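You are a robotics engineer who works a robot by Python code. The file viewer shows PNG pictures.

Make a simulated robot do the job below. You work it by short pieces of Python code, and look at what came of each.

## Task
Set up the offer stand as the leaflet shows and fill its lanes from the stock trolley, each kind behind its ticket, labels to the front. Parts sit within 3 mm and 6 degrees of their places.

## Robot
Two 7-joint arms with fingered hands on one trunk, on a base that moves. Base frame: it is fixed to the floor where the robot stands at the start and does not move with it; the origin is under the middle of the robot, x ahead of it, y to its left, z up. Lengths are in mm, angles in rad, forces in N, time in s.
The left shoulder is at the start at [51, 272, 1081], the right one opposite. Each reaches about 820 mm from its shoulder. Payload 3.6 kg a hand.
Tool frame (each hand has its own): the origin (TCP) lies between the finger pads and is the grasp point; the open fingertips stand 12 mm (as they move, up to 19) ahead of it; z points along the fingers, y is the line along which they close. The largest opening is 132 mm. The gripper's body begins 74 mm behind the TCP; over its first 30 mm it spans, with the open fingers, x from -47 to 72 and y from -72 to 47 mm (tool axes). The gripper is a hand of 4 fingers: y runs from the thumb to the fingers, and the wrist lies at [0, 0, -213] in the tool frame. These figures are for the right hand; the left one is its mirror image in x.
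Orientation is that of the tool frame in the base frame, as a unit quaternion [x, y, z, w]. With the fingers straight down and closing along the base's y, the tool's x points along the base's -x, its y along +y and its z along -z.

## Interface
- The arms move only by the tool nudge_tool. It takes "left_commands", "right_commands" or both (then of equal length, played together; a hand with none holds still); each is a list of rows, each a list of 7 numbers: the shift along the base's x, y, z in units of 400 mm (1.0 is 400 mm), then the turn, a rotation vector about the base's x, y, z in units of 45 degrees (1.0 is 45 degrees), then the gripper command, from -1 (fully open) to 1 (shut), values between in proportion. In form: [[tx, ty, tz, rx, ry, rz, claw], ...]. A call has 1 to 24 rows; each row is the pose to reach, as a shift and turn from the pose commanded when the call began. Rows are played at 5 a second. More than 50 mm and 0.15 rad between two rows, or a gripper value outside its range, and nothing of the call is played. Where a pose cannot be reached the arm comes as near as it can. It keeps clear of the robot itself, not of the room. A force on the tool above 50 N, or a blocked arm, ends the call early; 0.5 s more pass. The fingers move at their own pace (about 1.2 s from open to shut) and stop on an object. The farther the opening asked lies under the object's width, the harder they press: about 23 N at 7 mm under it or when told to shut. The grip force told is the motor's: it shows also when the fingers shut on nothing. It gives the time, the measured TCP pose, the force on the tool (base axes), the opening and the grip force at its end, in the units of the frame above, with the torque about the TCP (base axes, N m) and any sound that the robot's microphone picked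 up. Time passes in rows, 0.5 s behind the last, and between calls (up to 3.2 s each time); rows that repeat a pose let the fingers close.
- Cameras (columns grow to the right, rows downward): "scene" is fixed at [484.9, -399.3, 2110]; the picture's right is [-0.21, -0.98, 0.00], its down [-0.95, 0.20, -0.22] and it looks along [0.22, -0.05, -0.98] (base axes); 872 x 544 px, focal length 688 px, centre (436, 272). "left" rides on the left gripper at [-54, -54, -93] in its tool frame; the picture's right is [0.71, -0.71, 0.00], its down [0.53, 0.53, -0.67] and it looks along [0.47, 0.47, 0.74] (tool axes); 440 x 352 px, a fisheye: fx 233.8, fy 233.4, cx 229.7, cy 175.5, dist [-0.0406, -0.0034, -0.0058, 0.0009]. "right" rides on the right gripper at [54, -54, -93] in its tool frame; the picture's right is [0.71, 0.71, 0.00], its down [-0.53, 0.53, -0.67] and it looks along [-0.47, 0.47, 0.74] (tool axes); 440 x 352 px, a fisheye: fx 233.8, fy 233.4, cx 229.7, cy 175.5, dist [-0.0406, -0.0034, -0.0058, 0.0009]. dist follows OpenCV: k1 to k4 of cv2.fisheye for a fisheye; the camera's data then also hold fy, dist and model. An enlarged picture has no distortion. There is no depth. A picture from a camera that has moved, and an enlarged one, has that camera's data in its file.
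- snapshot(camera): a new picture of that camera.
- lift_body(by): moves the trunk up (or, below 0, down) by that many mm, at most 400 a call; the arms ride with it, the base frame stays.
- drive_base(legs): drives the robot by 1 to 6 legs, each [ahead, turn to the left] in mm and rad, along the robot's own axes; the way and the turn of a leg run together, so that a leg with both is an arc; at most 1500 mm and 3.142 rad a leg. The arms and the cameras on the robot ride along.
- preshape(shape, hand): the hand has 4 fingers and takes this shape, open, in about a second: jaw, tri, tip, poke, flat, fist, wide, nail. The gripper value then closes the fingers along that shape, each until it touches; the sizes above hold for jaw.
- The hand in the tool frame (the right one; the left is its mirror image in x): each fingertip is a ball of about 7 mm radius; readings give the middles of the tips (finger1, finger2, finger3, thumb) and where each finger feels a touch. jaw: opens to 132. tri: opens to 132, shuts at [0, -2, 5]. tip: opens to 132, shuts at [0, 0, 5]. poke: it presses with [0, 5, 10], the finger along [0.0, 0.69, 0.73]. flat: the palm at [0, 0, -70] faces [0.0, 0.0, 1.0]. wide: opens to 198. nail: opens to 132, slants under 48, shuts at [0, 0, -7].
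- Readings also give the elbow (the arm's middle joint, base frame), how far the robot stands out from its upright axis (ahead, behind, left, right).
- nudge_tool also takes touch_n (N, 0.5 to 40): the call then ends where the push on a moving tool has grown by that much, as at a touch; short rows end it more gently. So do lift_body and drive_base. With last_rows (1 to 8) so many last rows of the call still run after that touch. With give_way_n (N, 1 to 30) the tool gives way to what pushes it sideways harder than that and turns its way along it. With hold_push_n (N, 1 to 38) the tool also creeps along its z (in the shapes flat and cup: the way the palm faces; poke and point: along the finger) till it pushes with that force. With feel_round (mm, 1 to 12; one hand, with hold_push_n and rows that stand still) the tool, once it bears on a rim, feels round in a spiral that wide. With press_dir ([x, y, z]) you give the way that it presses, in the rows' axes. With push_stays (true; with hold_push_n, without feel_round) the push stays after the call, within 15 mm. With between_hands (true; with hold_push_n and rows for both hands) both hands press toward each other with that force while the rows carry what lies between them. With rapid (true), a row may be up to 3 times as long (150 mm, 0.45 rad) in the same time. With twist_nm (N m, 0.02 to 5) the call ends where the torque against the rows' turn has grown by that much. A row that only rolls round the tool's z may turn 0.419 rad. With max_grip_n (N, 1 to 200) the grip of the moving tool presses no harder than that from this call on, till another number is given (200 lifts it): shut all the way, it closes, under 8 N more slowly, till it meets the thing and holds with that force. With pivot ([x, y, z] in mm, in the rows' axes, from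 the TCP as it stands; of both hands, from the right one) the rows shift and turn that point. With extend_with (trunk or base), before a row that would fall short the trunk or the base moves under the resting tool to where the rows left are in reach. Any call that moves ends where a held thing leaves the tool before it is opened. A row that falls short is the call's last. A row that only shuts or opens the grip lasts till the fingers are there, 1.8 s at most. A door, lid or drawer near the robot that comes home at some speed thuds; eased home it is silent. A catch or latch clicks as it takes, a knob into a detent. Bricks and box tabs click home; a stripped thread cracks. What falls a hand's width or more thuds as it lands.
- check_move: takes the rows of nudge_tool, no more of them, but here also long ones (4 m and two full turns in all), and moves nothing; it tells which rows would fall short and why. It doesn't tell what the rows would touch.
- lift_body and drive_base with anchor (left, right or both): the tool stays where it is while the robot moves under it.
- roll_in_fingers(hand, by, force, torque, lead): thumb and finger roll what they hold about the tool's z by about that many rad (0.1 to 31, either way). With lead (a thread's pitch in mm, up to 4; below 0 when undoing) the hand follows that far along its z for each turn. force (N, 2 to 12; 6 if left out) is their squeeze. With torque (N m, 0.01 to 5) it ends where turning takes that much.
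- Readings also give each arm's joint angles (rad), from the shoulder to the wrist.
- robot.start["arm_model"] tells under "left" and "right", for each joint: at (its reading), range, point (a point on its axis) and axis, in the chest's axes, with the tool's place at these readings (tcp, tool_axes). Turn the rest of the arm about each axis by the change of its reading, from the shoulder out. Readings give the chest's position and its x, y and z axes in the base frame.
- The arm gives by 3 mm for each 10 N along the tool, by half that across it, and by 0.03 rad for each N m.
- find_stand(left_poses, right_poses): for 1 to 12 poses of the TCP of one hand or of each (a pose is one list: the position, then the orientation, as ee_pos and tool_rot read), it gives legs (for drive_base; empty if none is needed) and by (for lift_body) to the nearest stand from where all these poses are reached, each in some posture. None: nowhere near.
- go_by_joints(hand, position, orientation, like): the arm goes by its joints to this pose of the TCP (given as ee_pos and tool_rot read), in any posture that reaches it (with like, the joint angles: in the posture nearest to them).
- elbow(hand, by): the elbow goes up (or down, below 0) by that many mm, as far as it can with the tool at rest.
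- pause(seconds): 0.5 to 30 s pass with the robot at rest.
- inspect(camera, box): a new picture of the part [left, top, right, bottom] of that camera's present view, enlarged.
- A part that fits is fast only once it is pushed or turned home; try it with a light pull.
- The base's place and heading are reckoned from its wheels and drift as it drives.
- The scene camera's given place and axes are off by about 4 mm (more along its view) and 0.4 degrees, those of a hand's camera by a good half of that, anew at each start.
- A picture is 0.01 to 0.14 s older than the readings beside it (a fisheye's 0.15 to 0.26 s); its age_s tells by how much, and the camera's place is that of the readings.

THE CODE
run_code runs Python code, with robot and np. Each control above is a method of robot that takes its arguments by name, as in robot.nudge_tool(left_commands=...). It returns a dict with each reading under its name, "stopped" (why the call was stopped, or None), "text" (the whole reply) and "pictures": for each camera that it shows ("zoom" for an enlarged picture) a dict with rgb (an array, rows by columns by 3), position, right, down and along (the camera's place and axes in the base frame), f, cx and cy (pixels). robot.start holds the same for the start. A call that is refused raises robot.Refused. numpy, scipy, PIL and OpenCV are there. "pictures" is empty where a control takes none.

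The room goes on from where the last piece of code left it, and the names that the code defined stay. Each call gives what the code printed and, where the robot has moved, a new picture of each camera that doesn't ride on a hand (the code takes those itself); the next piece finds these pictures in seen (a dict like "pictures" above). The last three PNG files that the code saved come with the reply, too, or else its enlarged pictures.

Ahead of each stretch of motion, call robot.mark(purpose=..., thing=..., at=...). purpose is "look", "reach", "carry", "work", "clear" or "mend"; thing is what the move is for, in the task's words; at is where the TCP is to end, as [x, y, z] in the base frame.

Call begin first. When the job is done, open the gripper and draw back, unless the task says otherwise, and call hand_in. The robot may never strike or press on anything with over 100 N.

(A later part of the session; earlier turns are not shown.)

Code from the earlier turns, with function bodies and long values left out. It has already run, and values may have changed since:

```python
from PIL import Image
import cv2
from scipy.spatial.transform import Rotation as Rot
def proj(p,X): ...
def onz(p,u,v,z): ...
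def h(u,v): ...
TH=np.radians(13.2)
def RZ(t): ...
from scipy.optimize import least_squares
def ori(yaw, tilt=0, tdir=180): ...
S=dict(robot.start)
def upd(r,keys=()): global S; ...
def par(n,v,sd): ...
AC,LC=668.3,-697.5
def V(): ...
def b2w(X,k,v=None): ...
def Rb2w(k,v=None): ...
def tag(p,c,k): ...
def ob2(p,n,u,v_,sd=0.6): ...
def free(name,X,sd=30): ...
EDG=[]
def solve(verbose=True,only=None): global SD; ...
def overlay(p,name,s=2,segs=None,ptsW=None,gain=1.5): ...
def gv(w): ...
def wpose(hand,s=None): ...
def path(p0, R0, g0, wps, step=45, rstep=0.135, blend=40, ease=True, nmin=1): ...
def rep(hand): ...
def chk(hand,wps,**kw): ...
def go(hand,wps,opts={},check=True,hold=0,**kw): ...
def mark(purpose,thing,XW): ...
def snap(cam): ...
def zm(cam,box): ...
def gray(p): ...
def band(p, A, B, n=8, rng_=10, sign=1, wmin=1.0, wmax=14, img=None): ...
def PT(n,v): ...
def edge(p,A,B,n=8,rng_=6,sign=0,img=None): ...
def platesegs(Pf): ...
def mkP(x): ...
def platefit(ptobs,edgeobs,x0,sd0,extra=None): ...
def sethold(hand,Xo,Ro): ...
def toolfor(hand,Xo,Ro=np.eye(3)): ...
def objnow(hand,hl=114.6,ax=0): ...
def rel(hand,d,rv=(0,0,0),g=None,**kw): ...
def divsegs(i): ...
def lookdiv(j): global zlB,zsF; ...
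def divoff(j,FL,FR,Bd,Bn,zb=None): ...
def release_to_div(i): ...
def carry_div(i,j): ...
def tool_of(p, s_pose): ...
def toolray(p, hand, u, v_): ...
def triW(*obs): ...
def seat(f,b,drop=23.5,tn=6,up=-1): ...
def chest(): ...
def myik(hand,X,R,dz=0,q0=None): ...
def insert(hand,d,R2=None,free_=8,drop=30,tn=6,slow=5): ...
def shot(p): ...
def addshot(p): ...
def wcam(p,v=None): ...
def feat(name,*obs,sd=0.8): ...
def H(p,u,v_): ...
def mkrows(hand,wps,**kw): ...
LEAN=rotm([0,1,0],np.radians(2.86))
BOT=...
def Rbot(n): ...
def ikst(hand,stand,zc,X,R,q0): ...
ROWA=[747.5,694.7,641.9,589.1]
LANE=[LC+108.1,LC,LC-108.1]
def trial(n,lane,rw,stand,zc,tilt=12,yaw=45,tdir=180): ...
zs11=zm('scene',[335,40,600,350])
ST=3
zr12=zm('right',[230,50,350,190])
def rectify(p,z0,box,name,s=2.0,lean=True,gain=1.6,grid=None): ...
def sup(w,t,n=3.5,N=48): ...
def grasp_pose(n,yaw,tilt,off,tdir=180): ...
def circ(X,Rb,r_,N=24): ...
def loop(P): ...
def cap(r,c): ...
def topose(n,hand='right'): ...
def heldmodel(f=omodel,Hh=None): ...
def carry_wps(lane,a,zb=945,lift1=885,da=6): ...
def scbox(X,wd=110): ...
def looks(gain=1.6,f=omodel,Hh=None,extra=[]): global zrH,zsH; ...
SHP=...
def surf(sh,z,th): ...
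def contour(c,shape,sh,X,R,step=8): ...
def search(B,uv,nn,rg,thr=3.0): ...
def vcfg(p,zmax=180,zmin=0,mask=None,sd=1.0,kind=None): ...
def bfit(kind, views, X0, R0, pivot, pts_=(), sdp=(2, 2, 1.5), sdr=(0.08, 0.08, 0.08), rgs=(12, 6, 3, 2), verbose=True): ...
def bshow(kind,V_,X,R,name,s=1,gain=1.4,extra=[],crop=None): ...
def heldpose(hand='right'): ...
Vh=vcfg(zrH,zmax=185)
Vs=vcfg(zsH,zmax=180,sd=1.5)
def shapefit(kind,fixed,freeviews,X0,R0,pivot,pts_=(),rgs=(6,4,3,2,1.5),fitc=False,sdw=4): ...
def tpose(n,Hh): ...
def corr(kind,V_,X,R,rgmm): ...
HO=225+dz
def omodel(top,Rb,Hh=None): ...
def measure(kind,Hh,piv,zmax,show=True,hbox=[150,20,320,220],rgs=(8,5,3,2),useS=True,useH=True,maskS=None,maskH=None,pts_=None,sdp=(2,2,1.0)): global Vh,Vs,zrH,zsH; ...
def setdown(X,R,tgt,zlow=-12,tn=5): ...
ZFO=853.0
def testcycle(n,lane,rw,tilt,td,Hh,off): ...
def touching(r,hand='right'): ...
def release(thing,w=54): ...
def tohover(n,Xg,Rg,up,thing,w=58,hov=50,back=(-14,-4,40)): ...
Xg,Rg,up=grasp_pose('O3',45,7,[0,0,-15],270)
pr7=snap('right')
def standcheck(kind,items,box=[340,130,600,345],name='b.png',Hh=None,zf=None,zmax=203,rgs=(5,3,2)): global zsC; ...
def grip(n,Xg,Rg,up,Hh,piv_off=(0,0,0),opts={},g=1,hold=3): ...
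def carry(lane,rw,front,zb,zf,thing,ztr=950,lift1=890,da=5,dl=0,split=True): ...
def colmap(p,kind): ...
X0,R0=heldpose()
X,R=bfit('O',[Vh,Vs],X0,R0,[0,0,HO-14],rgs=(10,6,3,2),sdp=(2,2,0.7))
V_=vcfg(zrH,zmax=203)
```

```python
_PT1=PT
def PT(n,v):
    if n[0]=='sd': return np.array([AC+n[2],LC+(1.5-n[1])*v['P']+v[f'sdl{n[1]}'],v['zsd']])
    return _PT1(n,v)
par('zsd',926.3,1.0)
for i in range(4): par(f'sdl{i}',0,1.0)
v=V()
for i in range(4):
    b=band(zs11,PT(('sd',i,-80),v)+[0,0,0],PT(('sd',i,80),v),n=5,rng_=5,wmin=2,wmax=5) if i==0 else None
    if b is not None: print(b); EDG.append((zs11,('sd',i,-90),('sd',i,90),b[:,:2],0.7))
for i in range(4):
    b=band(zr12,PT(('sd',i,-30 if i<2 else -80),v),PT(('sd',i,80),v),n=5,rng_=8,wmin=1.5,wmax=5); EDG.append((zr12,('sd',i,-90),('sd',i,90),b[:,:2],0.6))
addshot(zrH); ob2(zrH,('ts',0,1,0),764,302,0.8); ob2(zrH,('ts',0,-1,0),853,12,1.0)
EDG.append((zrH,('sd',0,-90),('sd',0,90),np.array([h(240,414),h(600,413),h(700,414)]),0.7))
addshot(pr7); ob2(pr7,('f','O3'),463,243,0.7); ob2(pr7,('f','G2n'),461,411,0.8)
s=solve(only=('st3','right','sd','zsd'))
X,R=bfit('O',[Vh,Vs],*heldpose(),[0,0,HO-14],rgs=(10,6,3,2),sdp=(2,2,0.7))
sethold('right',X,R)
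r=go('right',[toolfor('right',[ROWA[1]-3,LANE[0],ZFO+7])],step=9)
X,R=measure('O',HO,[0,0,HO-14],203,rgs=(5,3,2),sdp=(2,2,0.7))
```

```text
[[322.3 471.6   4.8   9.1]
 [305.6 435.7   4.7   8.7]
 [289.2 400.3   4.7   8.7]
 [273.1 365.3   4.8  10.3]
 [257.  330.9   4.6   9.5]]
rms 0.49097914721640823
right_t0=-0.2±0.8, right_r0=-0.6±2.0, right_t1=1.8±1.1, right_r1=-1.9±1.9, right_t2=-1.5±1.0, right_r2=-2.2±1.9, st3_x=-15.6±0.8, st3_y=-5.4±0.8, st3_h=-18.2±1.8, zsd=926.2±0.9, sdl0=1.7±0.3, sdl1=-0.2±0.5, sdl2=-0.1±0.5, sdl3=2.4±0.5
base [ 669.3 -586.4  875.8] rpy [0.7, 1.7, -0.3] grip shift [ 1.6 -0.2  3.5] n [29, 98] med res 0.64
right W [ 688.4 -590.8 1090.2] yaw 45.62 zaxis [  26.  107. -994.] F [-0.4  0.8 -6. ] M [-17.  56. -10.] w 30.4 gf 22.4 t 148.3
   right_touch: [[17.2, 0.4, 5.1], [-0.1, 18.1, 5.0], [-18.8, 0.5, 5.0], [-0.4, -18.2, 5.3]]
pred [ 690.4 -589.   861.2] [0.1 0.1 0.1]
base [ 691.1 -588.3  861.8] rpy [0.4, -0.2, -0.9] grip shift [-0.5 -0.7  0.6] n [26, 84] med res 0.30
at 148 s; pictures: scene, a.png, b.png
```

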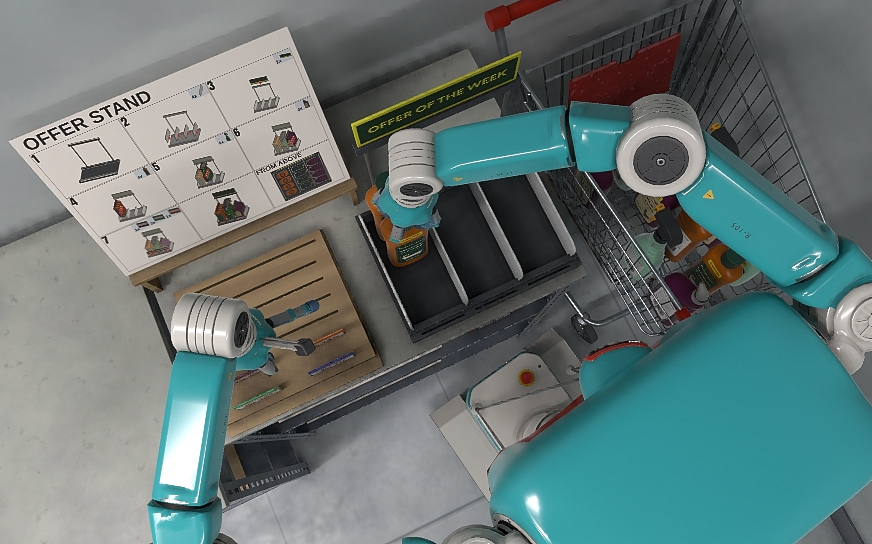

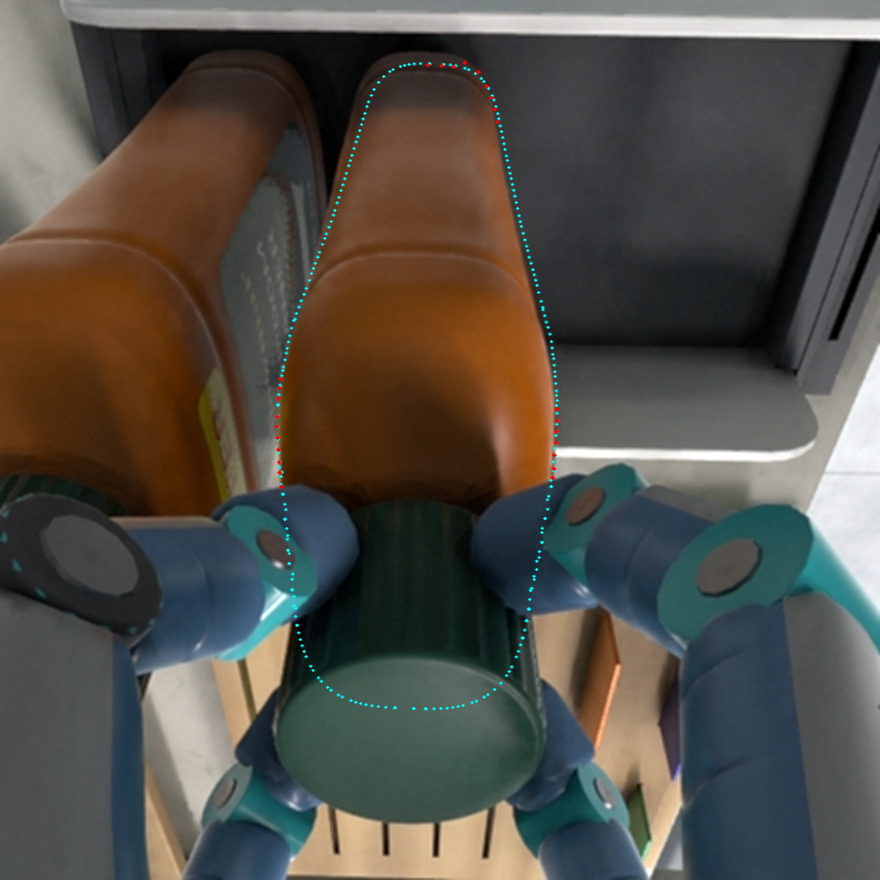

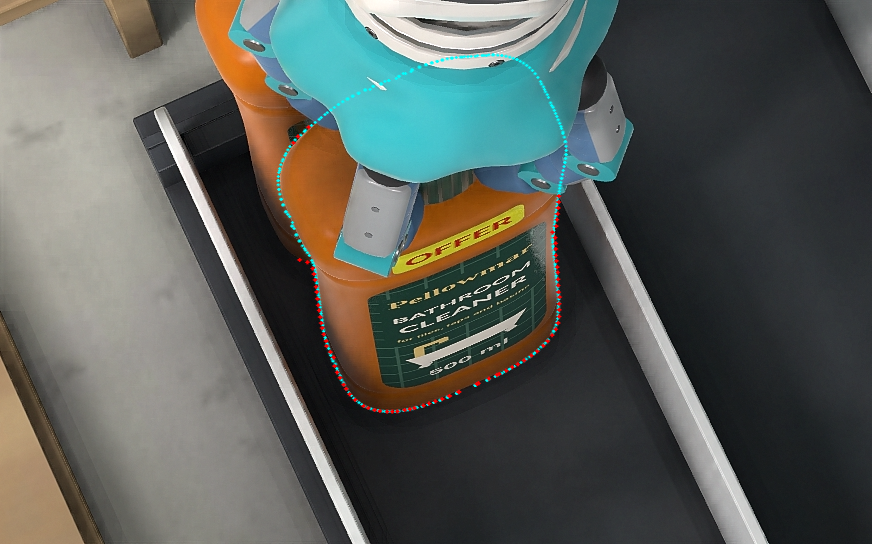

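```python
def rob(r,c=1.5): return np.sign(r)*c*np.sqrt(np.log1p((r/c)**2))
def bfit(kind,views,X0,R0,pivot,pts_=(),sdp=(1.5,1.5,0.4),sdr=(0.08,0.08,0.08),rgs=(12,6,3,2),verbose=True):
    sh=SHP[kind]; piv=np.array(pivot,float); P0=X0+R0@piv; sd=np.r_[sdp,sdr]
    for V_ in views: V_['c']=wcam(V_['p']); V_['B']=colmap(V_['p'],V_['kind'] or kind)
    cams=[wcam(o[0]) for o in pts_]
    def pose_(x): R=Rot.from_rotvec(x[3:]).as_matrix()@R0; return P0+x[:3]-R@piv,R
    x=np.zeros(6)
    for rg in rgs:
        X,R=pose_(x); CC=[corr(kind,V_,X,R,rg) for V_ in views]
        def res(x):
            X,R=pose_(x); r=[x/sd]
            for V_,(z,th,e,nn) in zip(views,CC):
                if len(z): r.append(0.4*rob(np.sum((proj(V_['c'],X+surf(sh,z,th)@R.T)-e)*nn,1)/(V_['sd']*max(1,rg/3)*1.5)))
            for c,(p,q,uv,s_) in zip(cams,pts_): r.append((proj(c,X+R@np.array(q,float))[0]-uv)/s_)
            return np.concatenate(r)
        s=least_squares(res,x,x_scale=sd); x=s.x
    X,R=pose_(x)
    for V_,cc in zip(views,CC): V_['cc']=cc
    if verbose: print('base',X,'rpy',np.round(Rot.from_matrix(R).as_euler('xyz',degrees=True),1).tolist(),'grip shift',x[:3],'n',[len(c[0]) for c in CC],'med res %.2f'%(np.median(np.abs(s.fun[6:]))/0.4))
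    return X,R
X0,R0=heldpose(); X0[2]=858
X,R=bfit('O',[Vs],X0,R0,[0,0,HO-14],rgs=(5,3,2))
def setdown(X,R,tgt,zf,tn=5,zlow=-8):
    sethold('right',X,R)
    r=go('right',[toolfor('right',[tgt[0],tgt[1],min(X[2]-1,zf+5)]),toolfor('right',[tgt[0],tgt[1],zf+zlow])],step=3.5,ease=False,blend=0,opts=dict(touch_n=tn))
    X,R=heldpose(); print('held base now',X); return r
r=setdown(X,R,[ROWA[1]-0.5,LANE[0]],ZFO)
X,R=measure('O',HO,[0,0,HO-14],203,rgs=(4,3,2),useH=False,sdp=(1.5,1.5,0.4))
```

```text
base [ 691.9 -588.4  858. ] rpy [0.4, -0.3, -1.5] grip shift [-0.2 -0.6  0. ] n [85] med res 0.39
STOPPED: stopped in row 5 (right hand): the force on the tool changed by as much as was asked; the commanded pose now lies on the row's line, as far along as the tool got
right W [ 694.5 -590.8 1083.2] yaw 46.95 zaxis [  20.  104. -994.] F [-0.3  0.4 -2.4] M [  0.  41. -20.] w 30.5 gf 23.1 t 149.9
   right_touch: [[16.2, 0.1, 5.3], [-0.2, 18.6, 4.9], [-19.2, 0.0, 4.6], [0.3, -17.9, 5.9]]
held base now [ 697.  -589.3  851. ]
pred [ 697.  -589.3  851. ] [ 0.2 -0.1 -0.2]
base [ 692.5 -589.2  851.1] rpy [0.3, 0.9, 0.1] grip shift [-0.6 -0.5  0. ] n [86] med res 0.32
at 150 s; pictures: scene, a.png, b.png
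```

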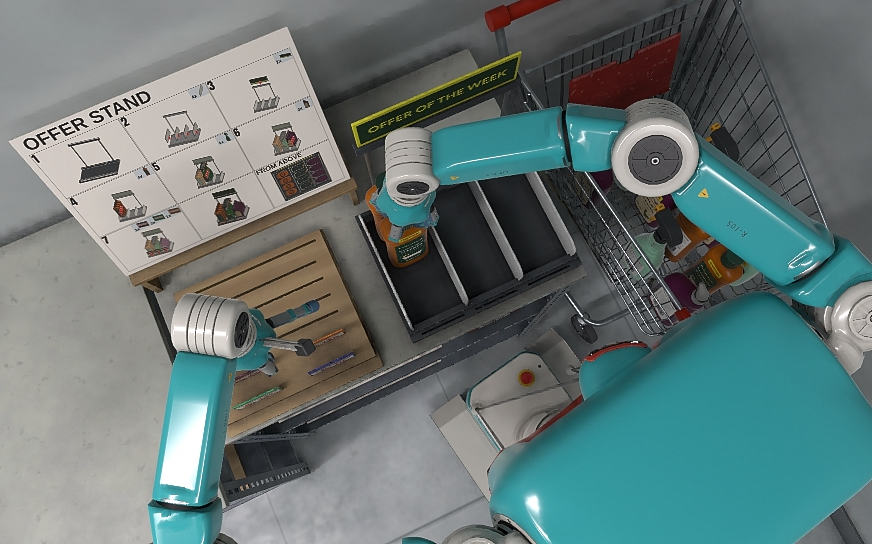

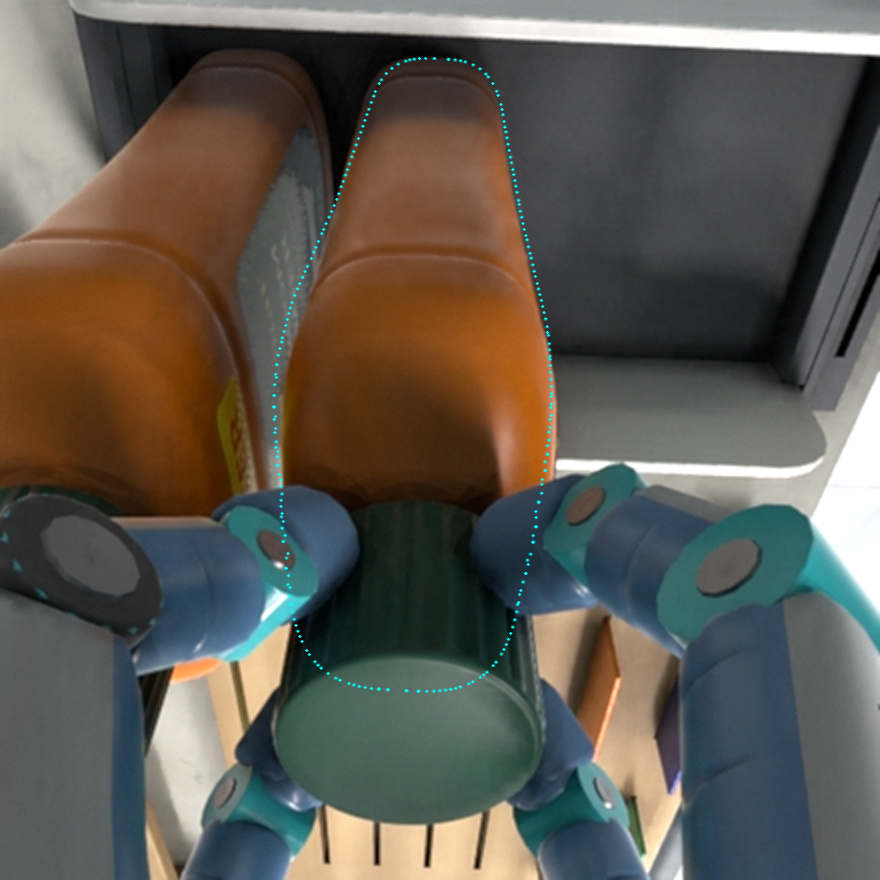

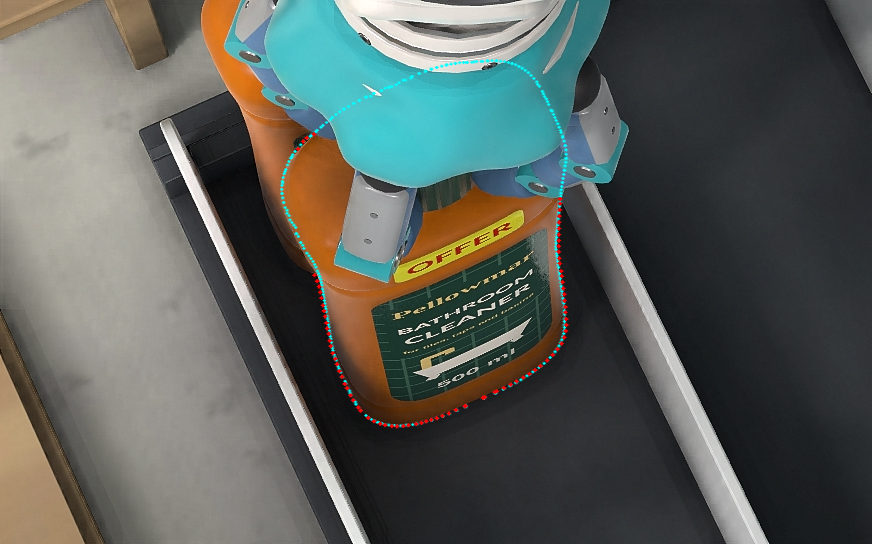

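```python
r=rel('right',[-0.8,0,3.5],nmin=1,ease=False,hold=1)
X,R=measure('O',HO,[0,0,HO-14],203,rgs=(4,3,2),useH=False,sdp=(1.5,1.5,0.4),show=False)
```

```text
right W [ 690.5 -590.9 1086.4] yaw 46.95 zaxis [  20.  104. -994.] F [ 0.9 -0.  -6.3] M [-7. 12. 10.] w 30.5 gf 23.0 t 150.8
   right_touch: [[16.9, -0.4, 5.0], [-0.2, 18.3, 5.3], [-19.6, 0.1, 5.6], [0.1, -17.0, 4.9]]
pred [ 693.  -589.4  854.2] [ 0.2 -0.1 -0.2]
base [ 693.  -589.4  854.2] rpy [0.0, 0.0, -0.4] grip shift [0.5 0.4 0. ] n [86] med res 0.34
at 151 s; pictures: scene, 377_zoom.png, 378_zoom.png
```

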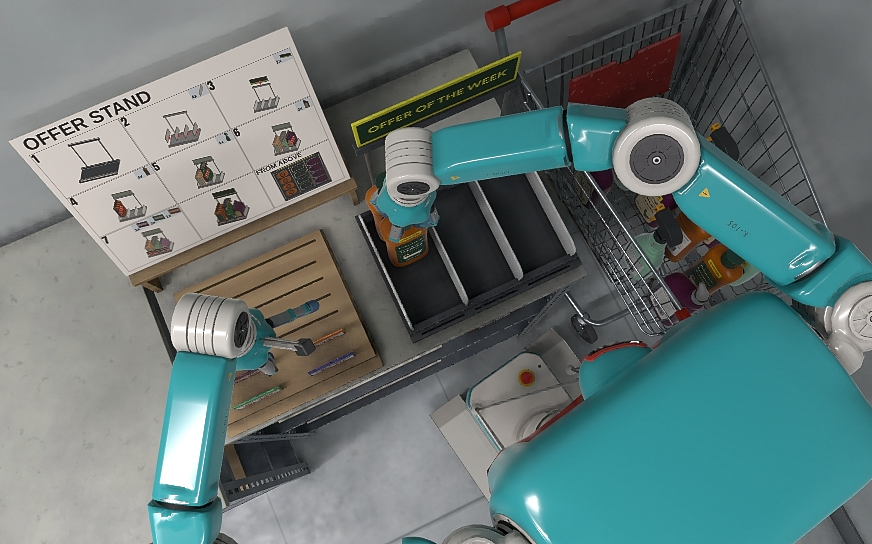

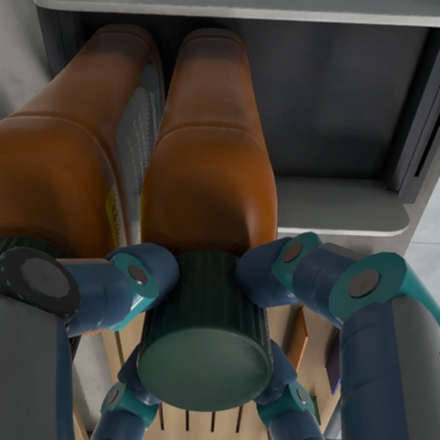

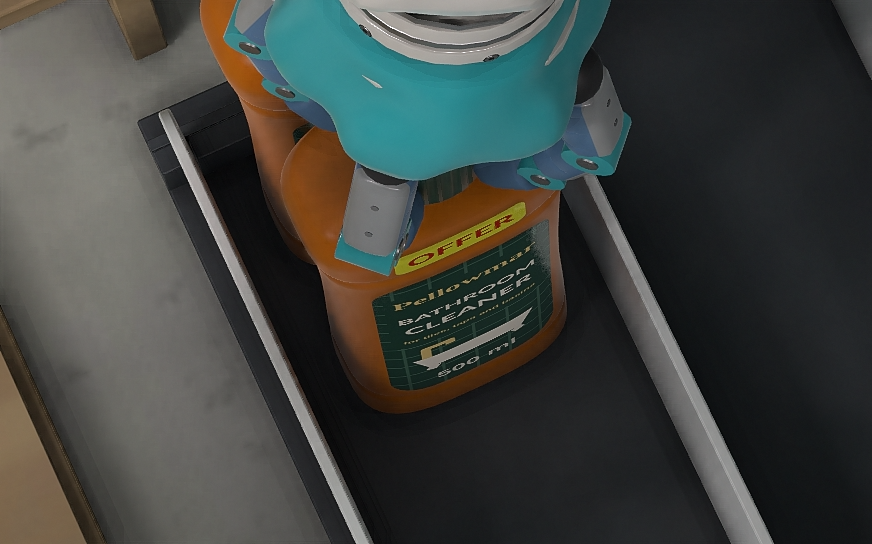

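```python
def setdown(X,R,tgt,zf,tn=5,zlow=-9,zmid=None):
    sethold('right',X,R); z1=min(X[2],zf+7) if zmid is None else zmid
    A=toolfor('right',[tgt[0],tgt[1],z1]); rows=mkrows('right',[A],step=5,ease=False); rows+=[rows[-1]]
    for z in np.arange(z1-3,zf+zlow-0.1,-3): rows+=[mkrows('right',[toolfor('right',[tgt[0],tgt[1],z])],ease=False)[-1]]
    r=upd(robot.nudge_tool(right_commands=rows,touch_n=tn)); rep('right')
    X,R=heldpose(); print('held base now',X); return r
def settled(kind,a,l,zf,zmax,name='b.png',mask=None):
    global zsH,Vs
    zsH=zm('scene',scbox([a,l,zf+70],150)); Vs=vcfg(zsH,zmax=zmax,sd=1.5,mask=mask)
    X,R=bfit(kind,[Vs],np.array([a,l,zf]),np.eye(3),[0,0,0],sdp=(4,4,0.2),sdr=(0.01,0.01,0.08),rgs=(5,3,2))
    if name: bshow(kind,Vs,X,R,name)
    return X,R
r=setdown(X,R,[ROWA[1]-0.5,LANE[0]],ZFO)
X,R=settled('O',ROWA[1],LANE[0],ZFO,203)
assert abs(X[0]+0.7-ROWA[1])<1.8 and abs(X[1]-LANE[0])<1.8
release('orange bottle')
Xg,Rg,up=grasp_pose('O2',45,3,[0,0,-15],270)
r=tohover('O2',Xg,Rg,up,'orange bottle')
pr8=snap('right'); overlay(pr8,'a.png',segs=omodel(cap(1,1),Rbot('O2')),gain=1.6)
X,R=settled('O',ROWA[1],LANE[0],ZFO,203)
```

```text
STOPPED: stopped in row 5 (right hand): the force on the tool changed by as much as was asked; the commanded pose now lies on the row's line, as far along as the tool got
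right W [ 692.8 -590.8 1084.3] yaw 47.46 zaxis [  15.  102. -995.] F [ 0.1  0.2 -3.9] M [22.  5. 20.] w 31.1 gf 22.9 t 152.4
   right_touch: [[18.1, 0.0, 3.3], [-0.5, 18.0, 4.1], [-19.7, -0.3, 5.3], [0.1, -18.0, 4.6]]
held base now [ 694.5 -589.5  852.1]
base [ 693.3 -590.2  853. ] rpy [-0.3, -0.0, 0.4] grip shift [-1.4 -0.8  0. ] n [82] med res 0.25
right W [ 691.6 -590.8 1082.6] yaw 47.46 zaxis [  15.  102. -995.] F [ 0.3 -0.8 -0.3] M [-44. -10. -10.] w 53.7 gf 0.1 t 154.0
   left_mean force: [-0.16, 0.3, 0.0]
   right_mean force: [-0.05, -0.22, 0.21]
right W [  530.6 -1153.5   870.7] yaw 135.02 zaxis [-101.    5. -995.] F [-0.8 -0.1  0.5] M [24. 14. 10.] w 55.7 gf 0.1 t 157.9
base [ 693.2 -590.1  853. ] rpy [0.1, 0.5, 0.5] grip shift [-1.5 -0.7  0. ] n [112] med res 0.30
at 158 s; pictures: scene, a.png, b.png
```

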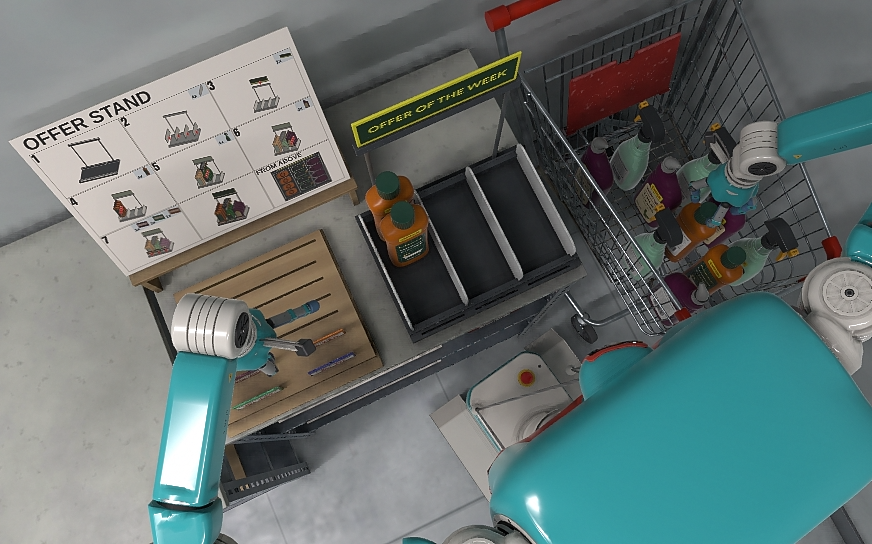

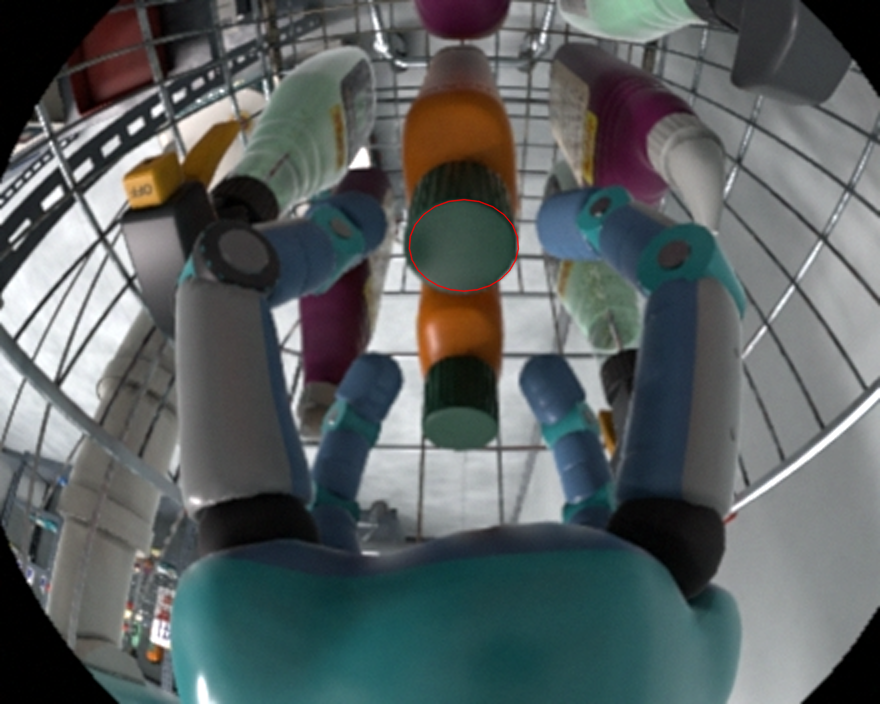

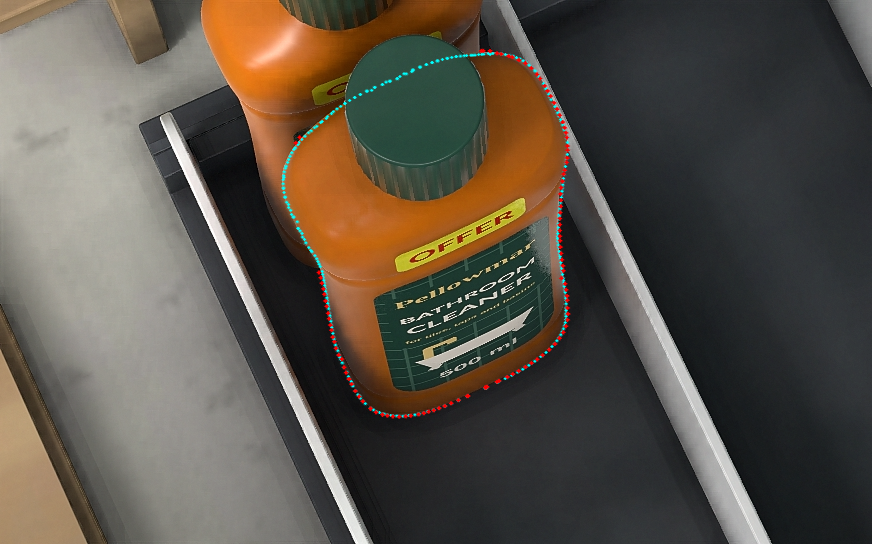

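```python
print('cap O3',onz(wcam(zsH),415,100,1095.5))
r=grip('O2',Xg,Rg,up,HO)
sethold('right',*tpose('O2',HO))
r=carry(0,2,14,14,ZFO,'orange bottle')
X,R=measure('O',HO,[0,0,HO-14],203,rgs=(10,6,3,2),sdp=(1.5,1.5,0.4))
```

```text
cap O3 [ 695.8 -590.7 1095.5]
right W [  528.4 -1152.7   823.3] yaw 135.02 zaxis [-100.    6. -995.] F [0.3 0.  0.1] M [10. -2.  0.] w 55.7 gf 0.1 t 159.2
right W [  528.1 -1152.7   822.1] yaw 135.13 zaxis [ -98.    5. -995.] F [ 0.5  0.9 -0.6] M [ 0.  0. 10.] w 30.4 gf 23.3 t 161.4
   left_mean force: [-0.34, 0.04, -0.16]
   right_mean force: [0.19, 0.2, 0.09]
   right_touch: [[18.6, 1.2, 3.1], [-0.3, 19.0, 5.0], [-16.2, 1.9, 5.6], [0.6, -16.2, 5.2]]
right W [ 629.1 -589.8 1100.6] yaw 45.02 zaxis [   2.   46. -999.] F [ 0.3 -0.3 -5.3] M [ 5. 19. 40.] w 30.5 gf 23.0 t 166.3
   right_touch: [[18.8, 1.1, 3.5], [-0.4, 20.1, 5.1], [-17.2, 0.6, 4.5], [0.1, -15.6, 3.7]]
pred [ 627.7 -589.5  867.4] [-0.1  0.2  0. ]
base [ 624.6 -588.8  867.5] rpy [-0.0, 1.0, 5.2] grip shift [0.2 0.6 0. ] n [25, 89] med res 0.46
at 167 s; pictures: scene, a.png, b.png
```

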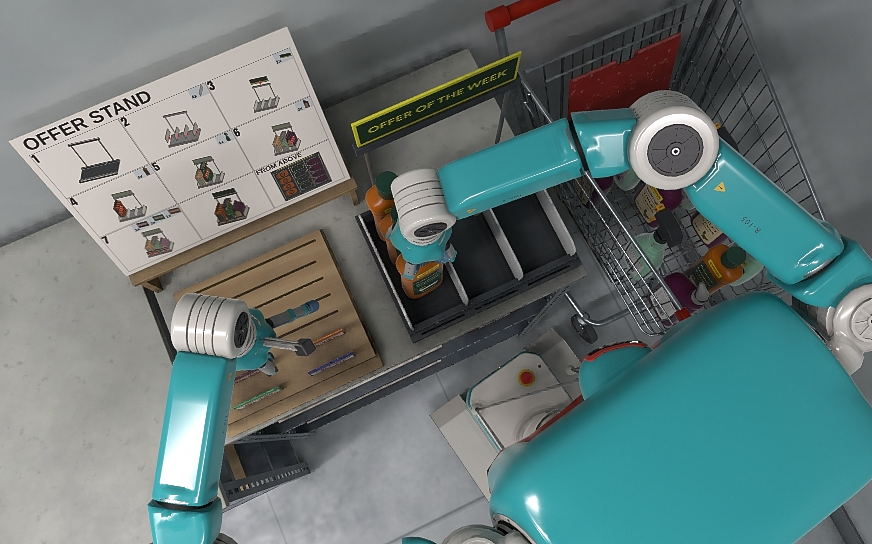

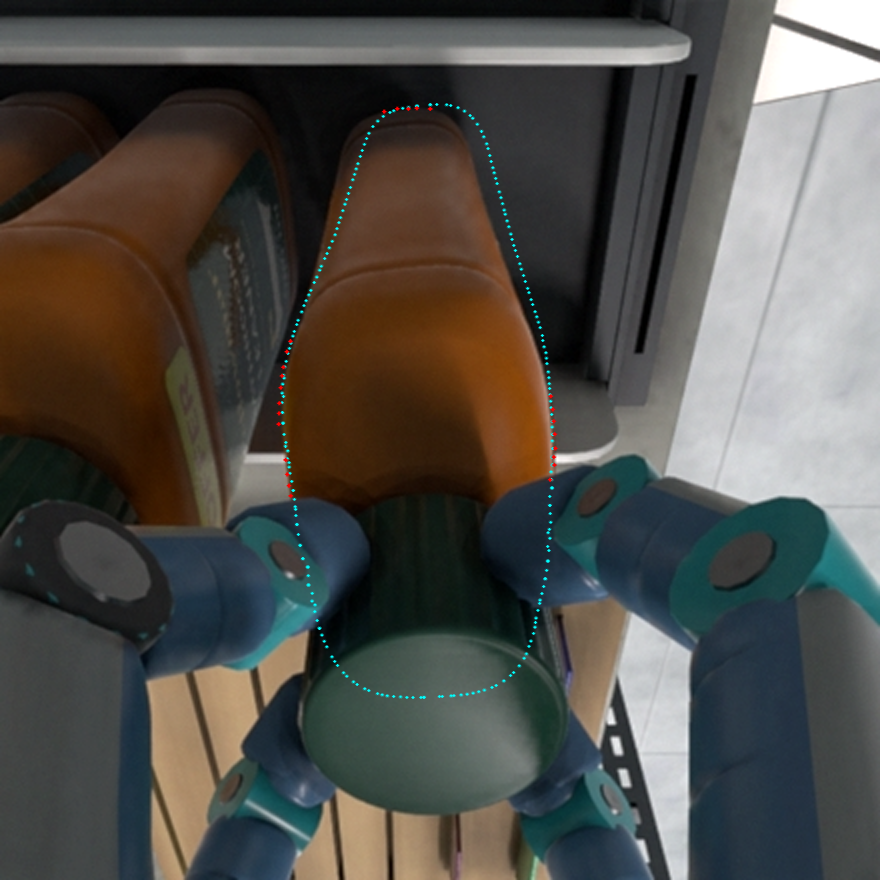

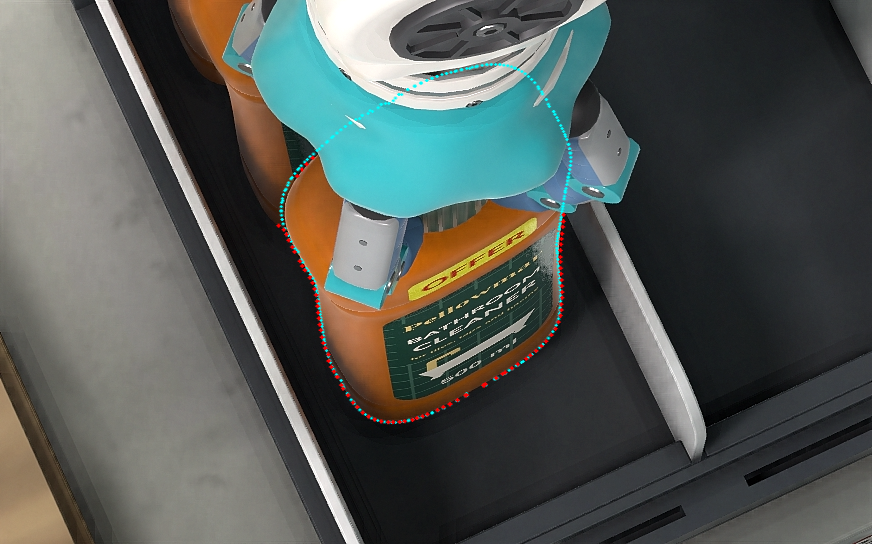

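```python
def divtop(v=None):
    v=v or V(); return [(PT(('sd',i,-92),v)+[0,d,0],PT(('sd',i,92),v)+[0,d,0]) for i in range(4) for d in (-1.9,1.9)]
def standsegs():
    v=V(); segs=divtop(v)
    for i in range(3):
        q=[('ts',i,1,1),('ts',i,1,-1),('ts',i,-1,-1),('ts',i,-1,1)]; segs+=[(PT(q[j],v),PT(q[(j+1)%4],v)) for j in range(4)]
    return segs
zrW=zm('right',[130,0,330,150])
im=bshow('O',vcfg(zrW),np.array([694.5,-590,ZFO]),np.eye(3),None,2,gain=2.2,extra=standsegs())
im2=bshow('O',vcfg(zrW),X,R,None,2,gain=2.2)
m=(im2[...,0]<40)&(im2[...,1]>200)&(im2[...,2]>200); im[m]=(0,255,0); Image.fromarray(im).save('a.png')
```

```text
at 167 s; pictures: a.png
```

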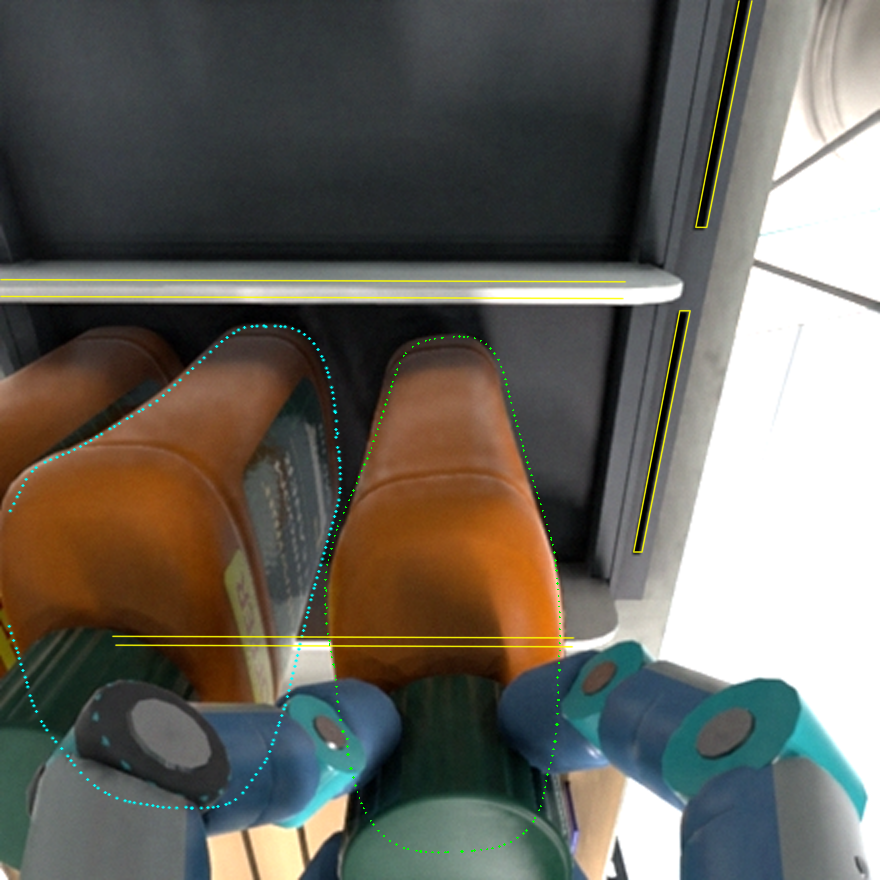

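```python
X,R=measure('O',HO,[0,0,HO-14],203,rgs=(8,5,3,2),sdp=(1.5,1.5,0.4))
```

```text
pred [ 627.7 -589.5  867.4] [-0.1  0.2  0. ]
base [ 625.3 -588.8  867.4] rpy [-0.0, 0.7, 5.0] grip shift [-0.5  0.5  0. ] n [33, 87] med res 0.51
at 167 s; pictures: a.png, b.png
```

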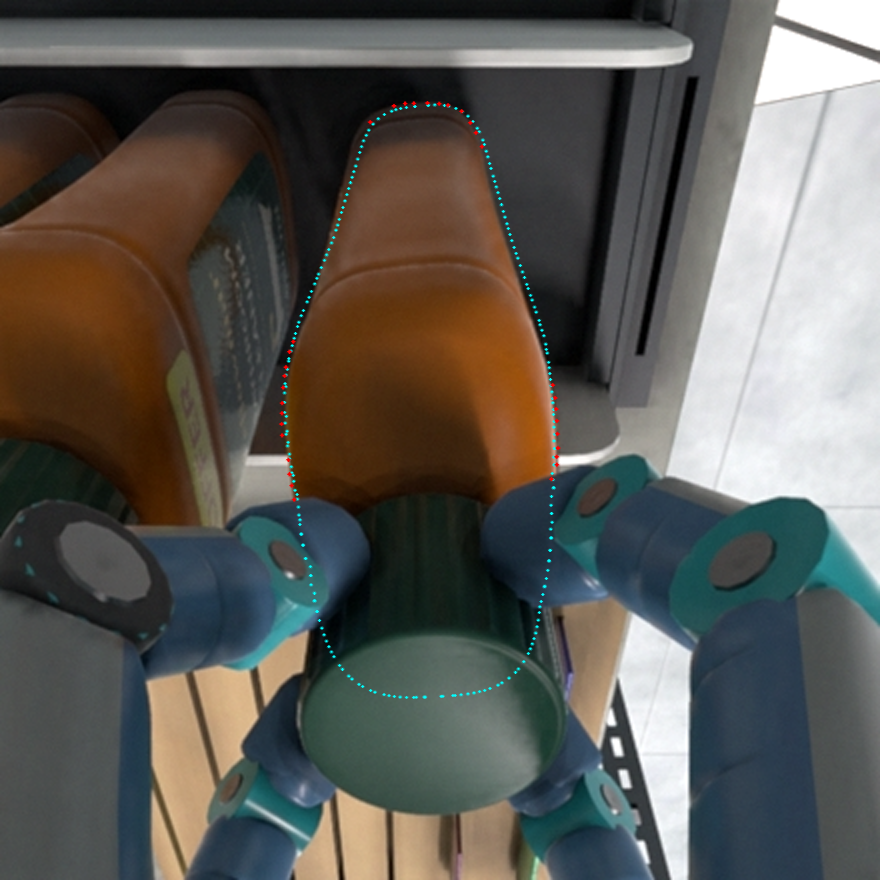

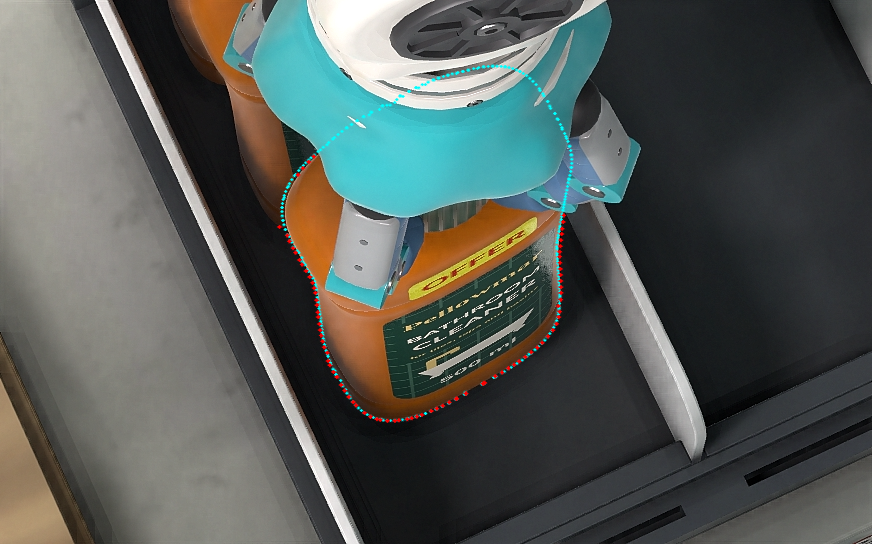

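```python
r=setdown(X,R,[ROWA[2]-1.0,LANE[0]],ZFO)
X,R=settled('O',ROWA[2],LANE[0],ZFO,203)
zrH=zm('right',[150,20,320,220]); bshow('O',vcfg(zrH),X,R,'a.png',2,gain=1.8);
```

```text
STOPPED: stopped in row 9 (right hand): the force on the tool changed by as much as was asked; the commanded pose now lies on the row's line, as far along as the tool got
right W [ 641.8 -591.6 1084.8] yaw 40.31 zaxis [  18.   53. -998.] F [-0.2  0.  -2.7] M [ -0. -41. -20.] w 30.2 gf 22.4 t 169.2
   right_touch: [[18.8, 1.2, 4.2], [0.7, 20.0, 4.9], [-17.5, 1.0, 4.9], [-0.3, -15.8, 4.2]]
held base now [ 641.1 -588.5  851.6]
base [ 641.5 -587.4  853. ] rpy [0.2, -0.4, -0.3] grip shift [-0.4  2.   0. ] n [78] med res 0.40
at 169 s; pictures: scene, b.png, a.png
```

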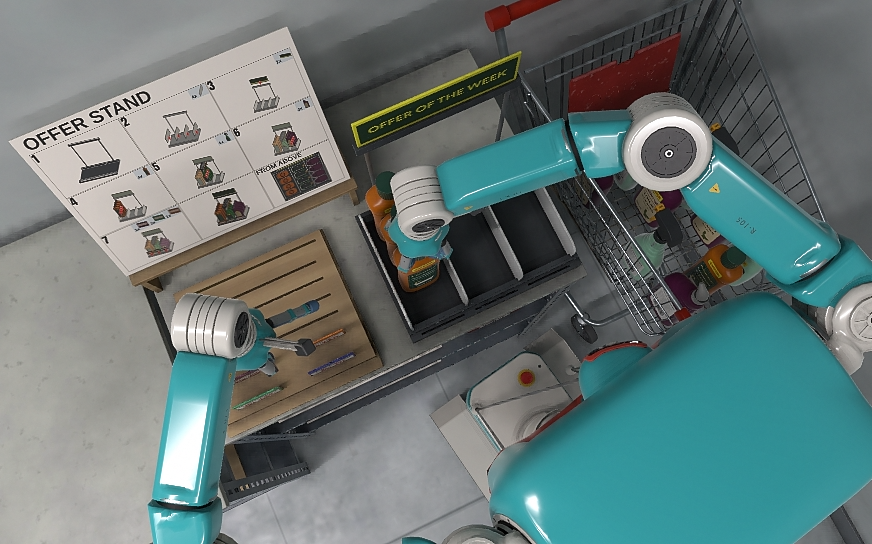

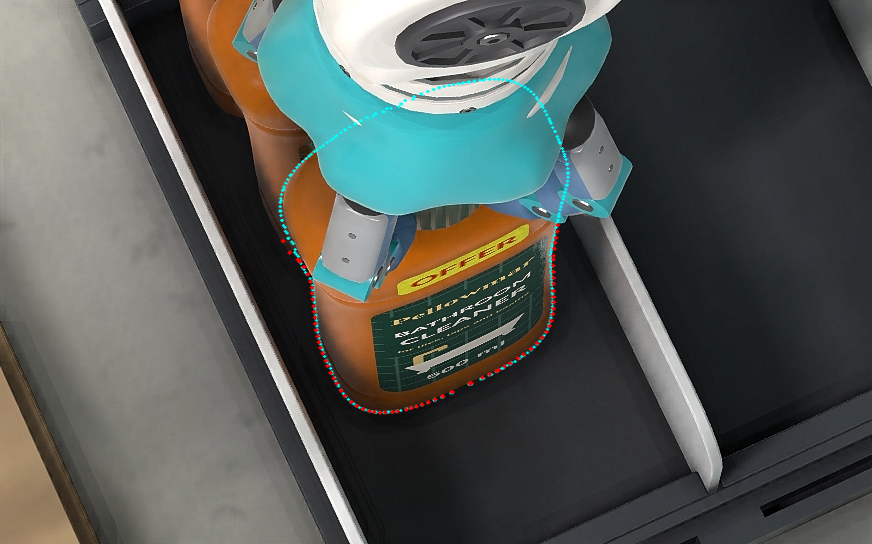

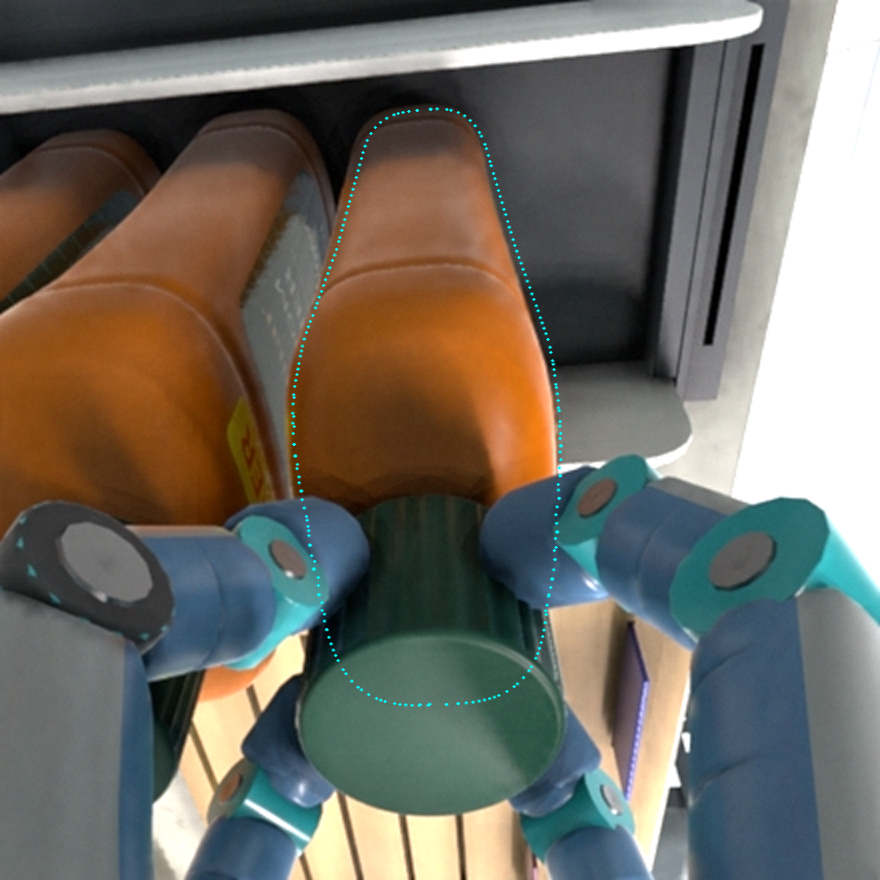

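```python
def vcheck(seq,d=0,turn=0,dz=0,hand='right'):
    base=b2w([*S['robot x, y, heading'][:2],0],ST); hd=S['robot x, y, heading'][2]-TH+V()[f'st{ST}_h']
    nb=base+d*np.array([np.cos(hd),np.sin(hd),0]); Rt=RZ(-np.radians(turn))
    p0,R0=wpose(hand); B=Rb2w(ST).T; rows=[]; prev=np.zeros(3)
    for x,R_ in seq:
        x=base+Rt@(np.array(x,float)-nb)-[0,0,dz]; R_=Rt@R_
        rv=Rot.from_matrix(R_@R0.T).as_rotvec(); nn=np.linalg.norm(rv); alt=rv*(nn-2*np.pi)/max(nn,1e-9)
        if np.linalg.norm(alt-prev)<np.linalg.norm(rv-prev): rv=alt
        prev=rv; rows.append([float(c) for c in list(B@(x-p0)/400)+list(B@rv/(np.pi/4))+[0]])
    t=robot.check_move(**{hand+'_commands':rows})['text'].split('\n')[0]
    return 'OK' if t.startswith('every') else t.split('fall short: ')[1].split('rad')[0].replace(' (1 is at the shoulder)','')
def cyc(n,lane,rw,tilt,td,Hh,off,yaw=None,out=(0,0)):
    yaw=yaw or (225 if BOT[n][2]==1 else 45)
    Xg,Rg,up=grasp_pose(n,yaw,tilt,off,td); Rs=ori(yaw,tilt,td); o=np.r_[out,0]
    zt=ZFO+Hh; am=ROWA[rw]-14; l=LANE[lane]+off[1]
    return [([600,-800,1200],ori(60)),([620,-1000,1180],Rg),(Xg+up*150+o*0.5,Rg),(Xg,Rg),(Xg+up*150+o*0.5,Rg),(Xg+up*290+o,Rg),(Xg+up*370+[0,30,0]+o,Rg),([max(am,600),-900,zt+100],Rot.from_rotvec(0.5*Rot.from_matrix(Rs@Rg.T).as_rotvec()).as_matrix()@Rg),([am,l+4,zt+95],Rs),([am,l+4,zt+15],Rs),([ROWA[rw]+3,l+4,zt],Rs)]
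for d in (-60,-90):
    print('--',d)
    print('O1',vcheck(cyc('O1',0,3,0,270,232,[0,0,-15]),d),'|',vcheck(cyc('O1',0,3,0,270,232,[0,0,-15],out=(70,0)),d))
    for n,rw in (('G4',0),('G3',1),('G2',2),('G1',3)):
        print(n,vcheck(cyc(n,1,rw,12,180,255,[0,0,10]),d),'|',vcheck(cyc(n,1,rw,12,180,255,[0,0,10]),d,turn=-5))
```

```text
-- -60
O1 row 9 (row 9: the arm would meet the robot's body; short by 12.0 mm and 0.035  | OK
G4 OK | OK
G3 OK | OK
G2 OK | OK
G1 OK | OK
-- -90
O1 row 9, 10, 11 (row 9: the arm would meet the robot's body; short by 17.0 mm and 0.035  | row 9, 10, 11 (row 9: the arm would meet the robot's body; short by 19.0 mm and 0.052 
G4 OK | row 4, 9, 10, 11 (row 4: the arm is stretched; short by 24.0 mm and 0.0 
G3 OK | OK
G2 OK | OK
G1 OK | OK
at 169 s; pictures: scene
```

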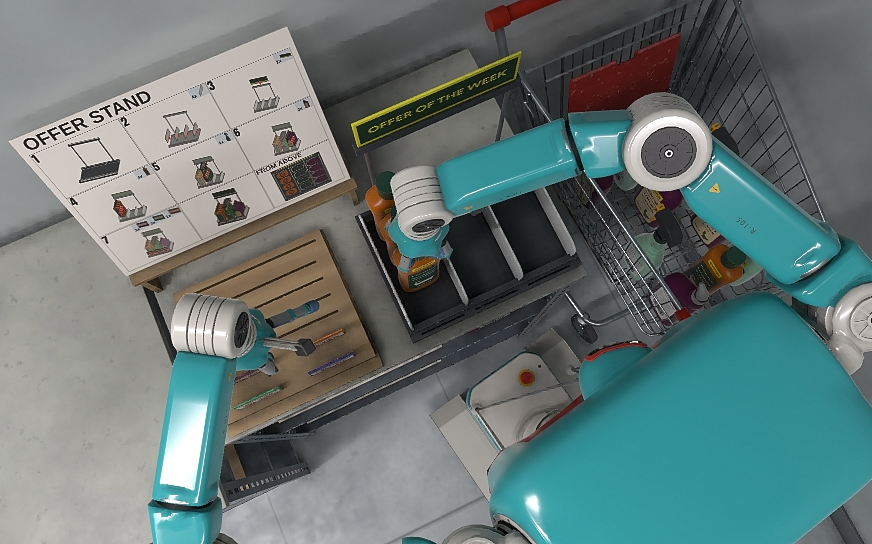

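```python
for d,tn in ((-60,0),(-60,2),(-70,2)):
    print('--',d,tn)
    print('O1',vcheck(cyc('O1',0,3,0,270,232,[0,0,-15],out=(40,0)),d,tn),'|',vcheck(cyc('O1',0,3,4,270,232,[0,0,-15],out=(40,0)),d,tn))
    print('G4',vcheck(cyc('G4',1,0,12,180,255,[0,0,10]),d,tn),'G1',vcheck(cyc('G1',1,3,12,180,255,[0,0,10]),d,tn))
    for n,rw,tl in (('P4',0,12),('P3',1,0),('P2',2,0),('P1',3,0)):
        print(n,vcheck(cyc(n,2,rw,tl,180,210,[0,26,-40],out=(120,-90) if n=='P1' else (0,0)),d,tn))
```

```text
-- -60 0
O1 OK | OK
G4 OK G1 OK
P4 OK
P3 OK
P2 OK
P1 OK
-- -60 2
O1 OK | OK
G4 OK G1 OK
P4 OK
P3 OK
P2 OK
P1 OK
-- -70 2
O1 OK | OK
G4 OK G1 OK
P4 OK
P3 OK
P2 OK
P1 OK
at 169 s; pictures: scene
```

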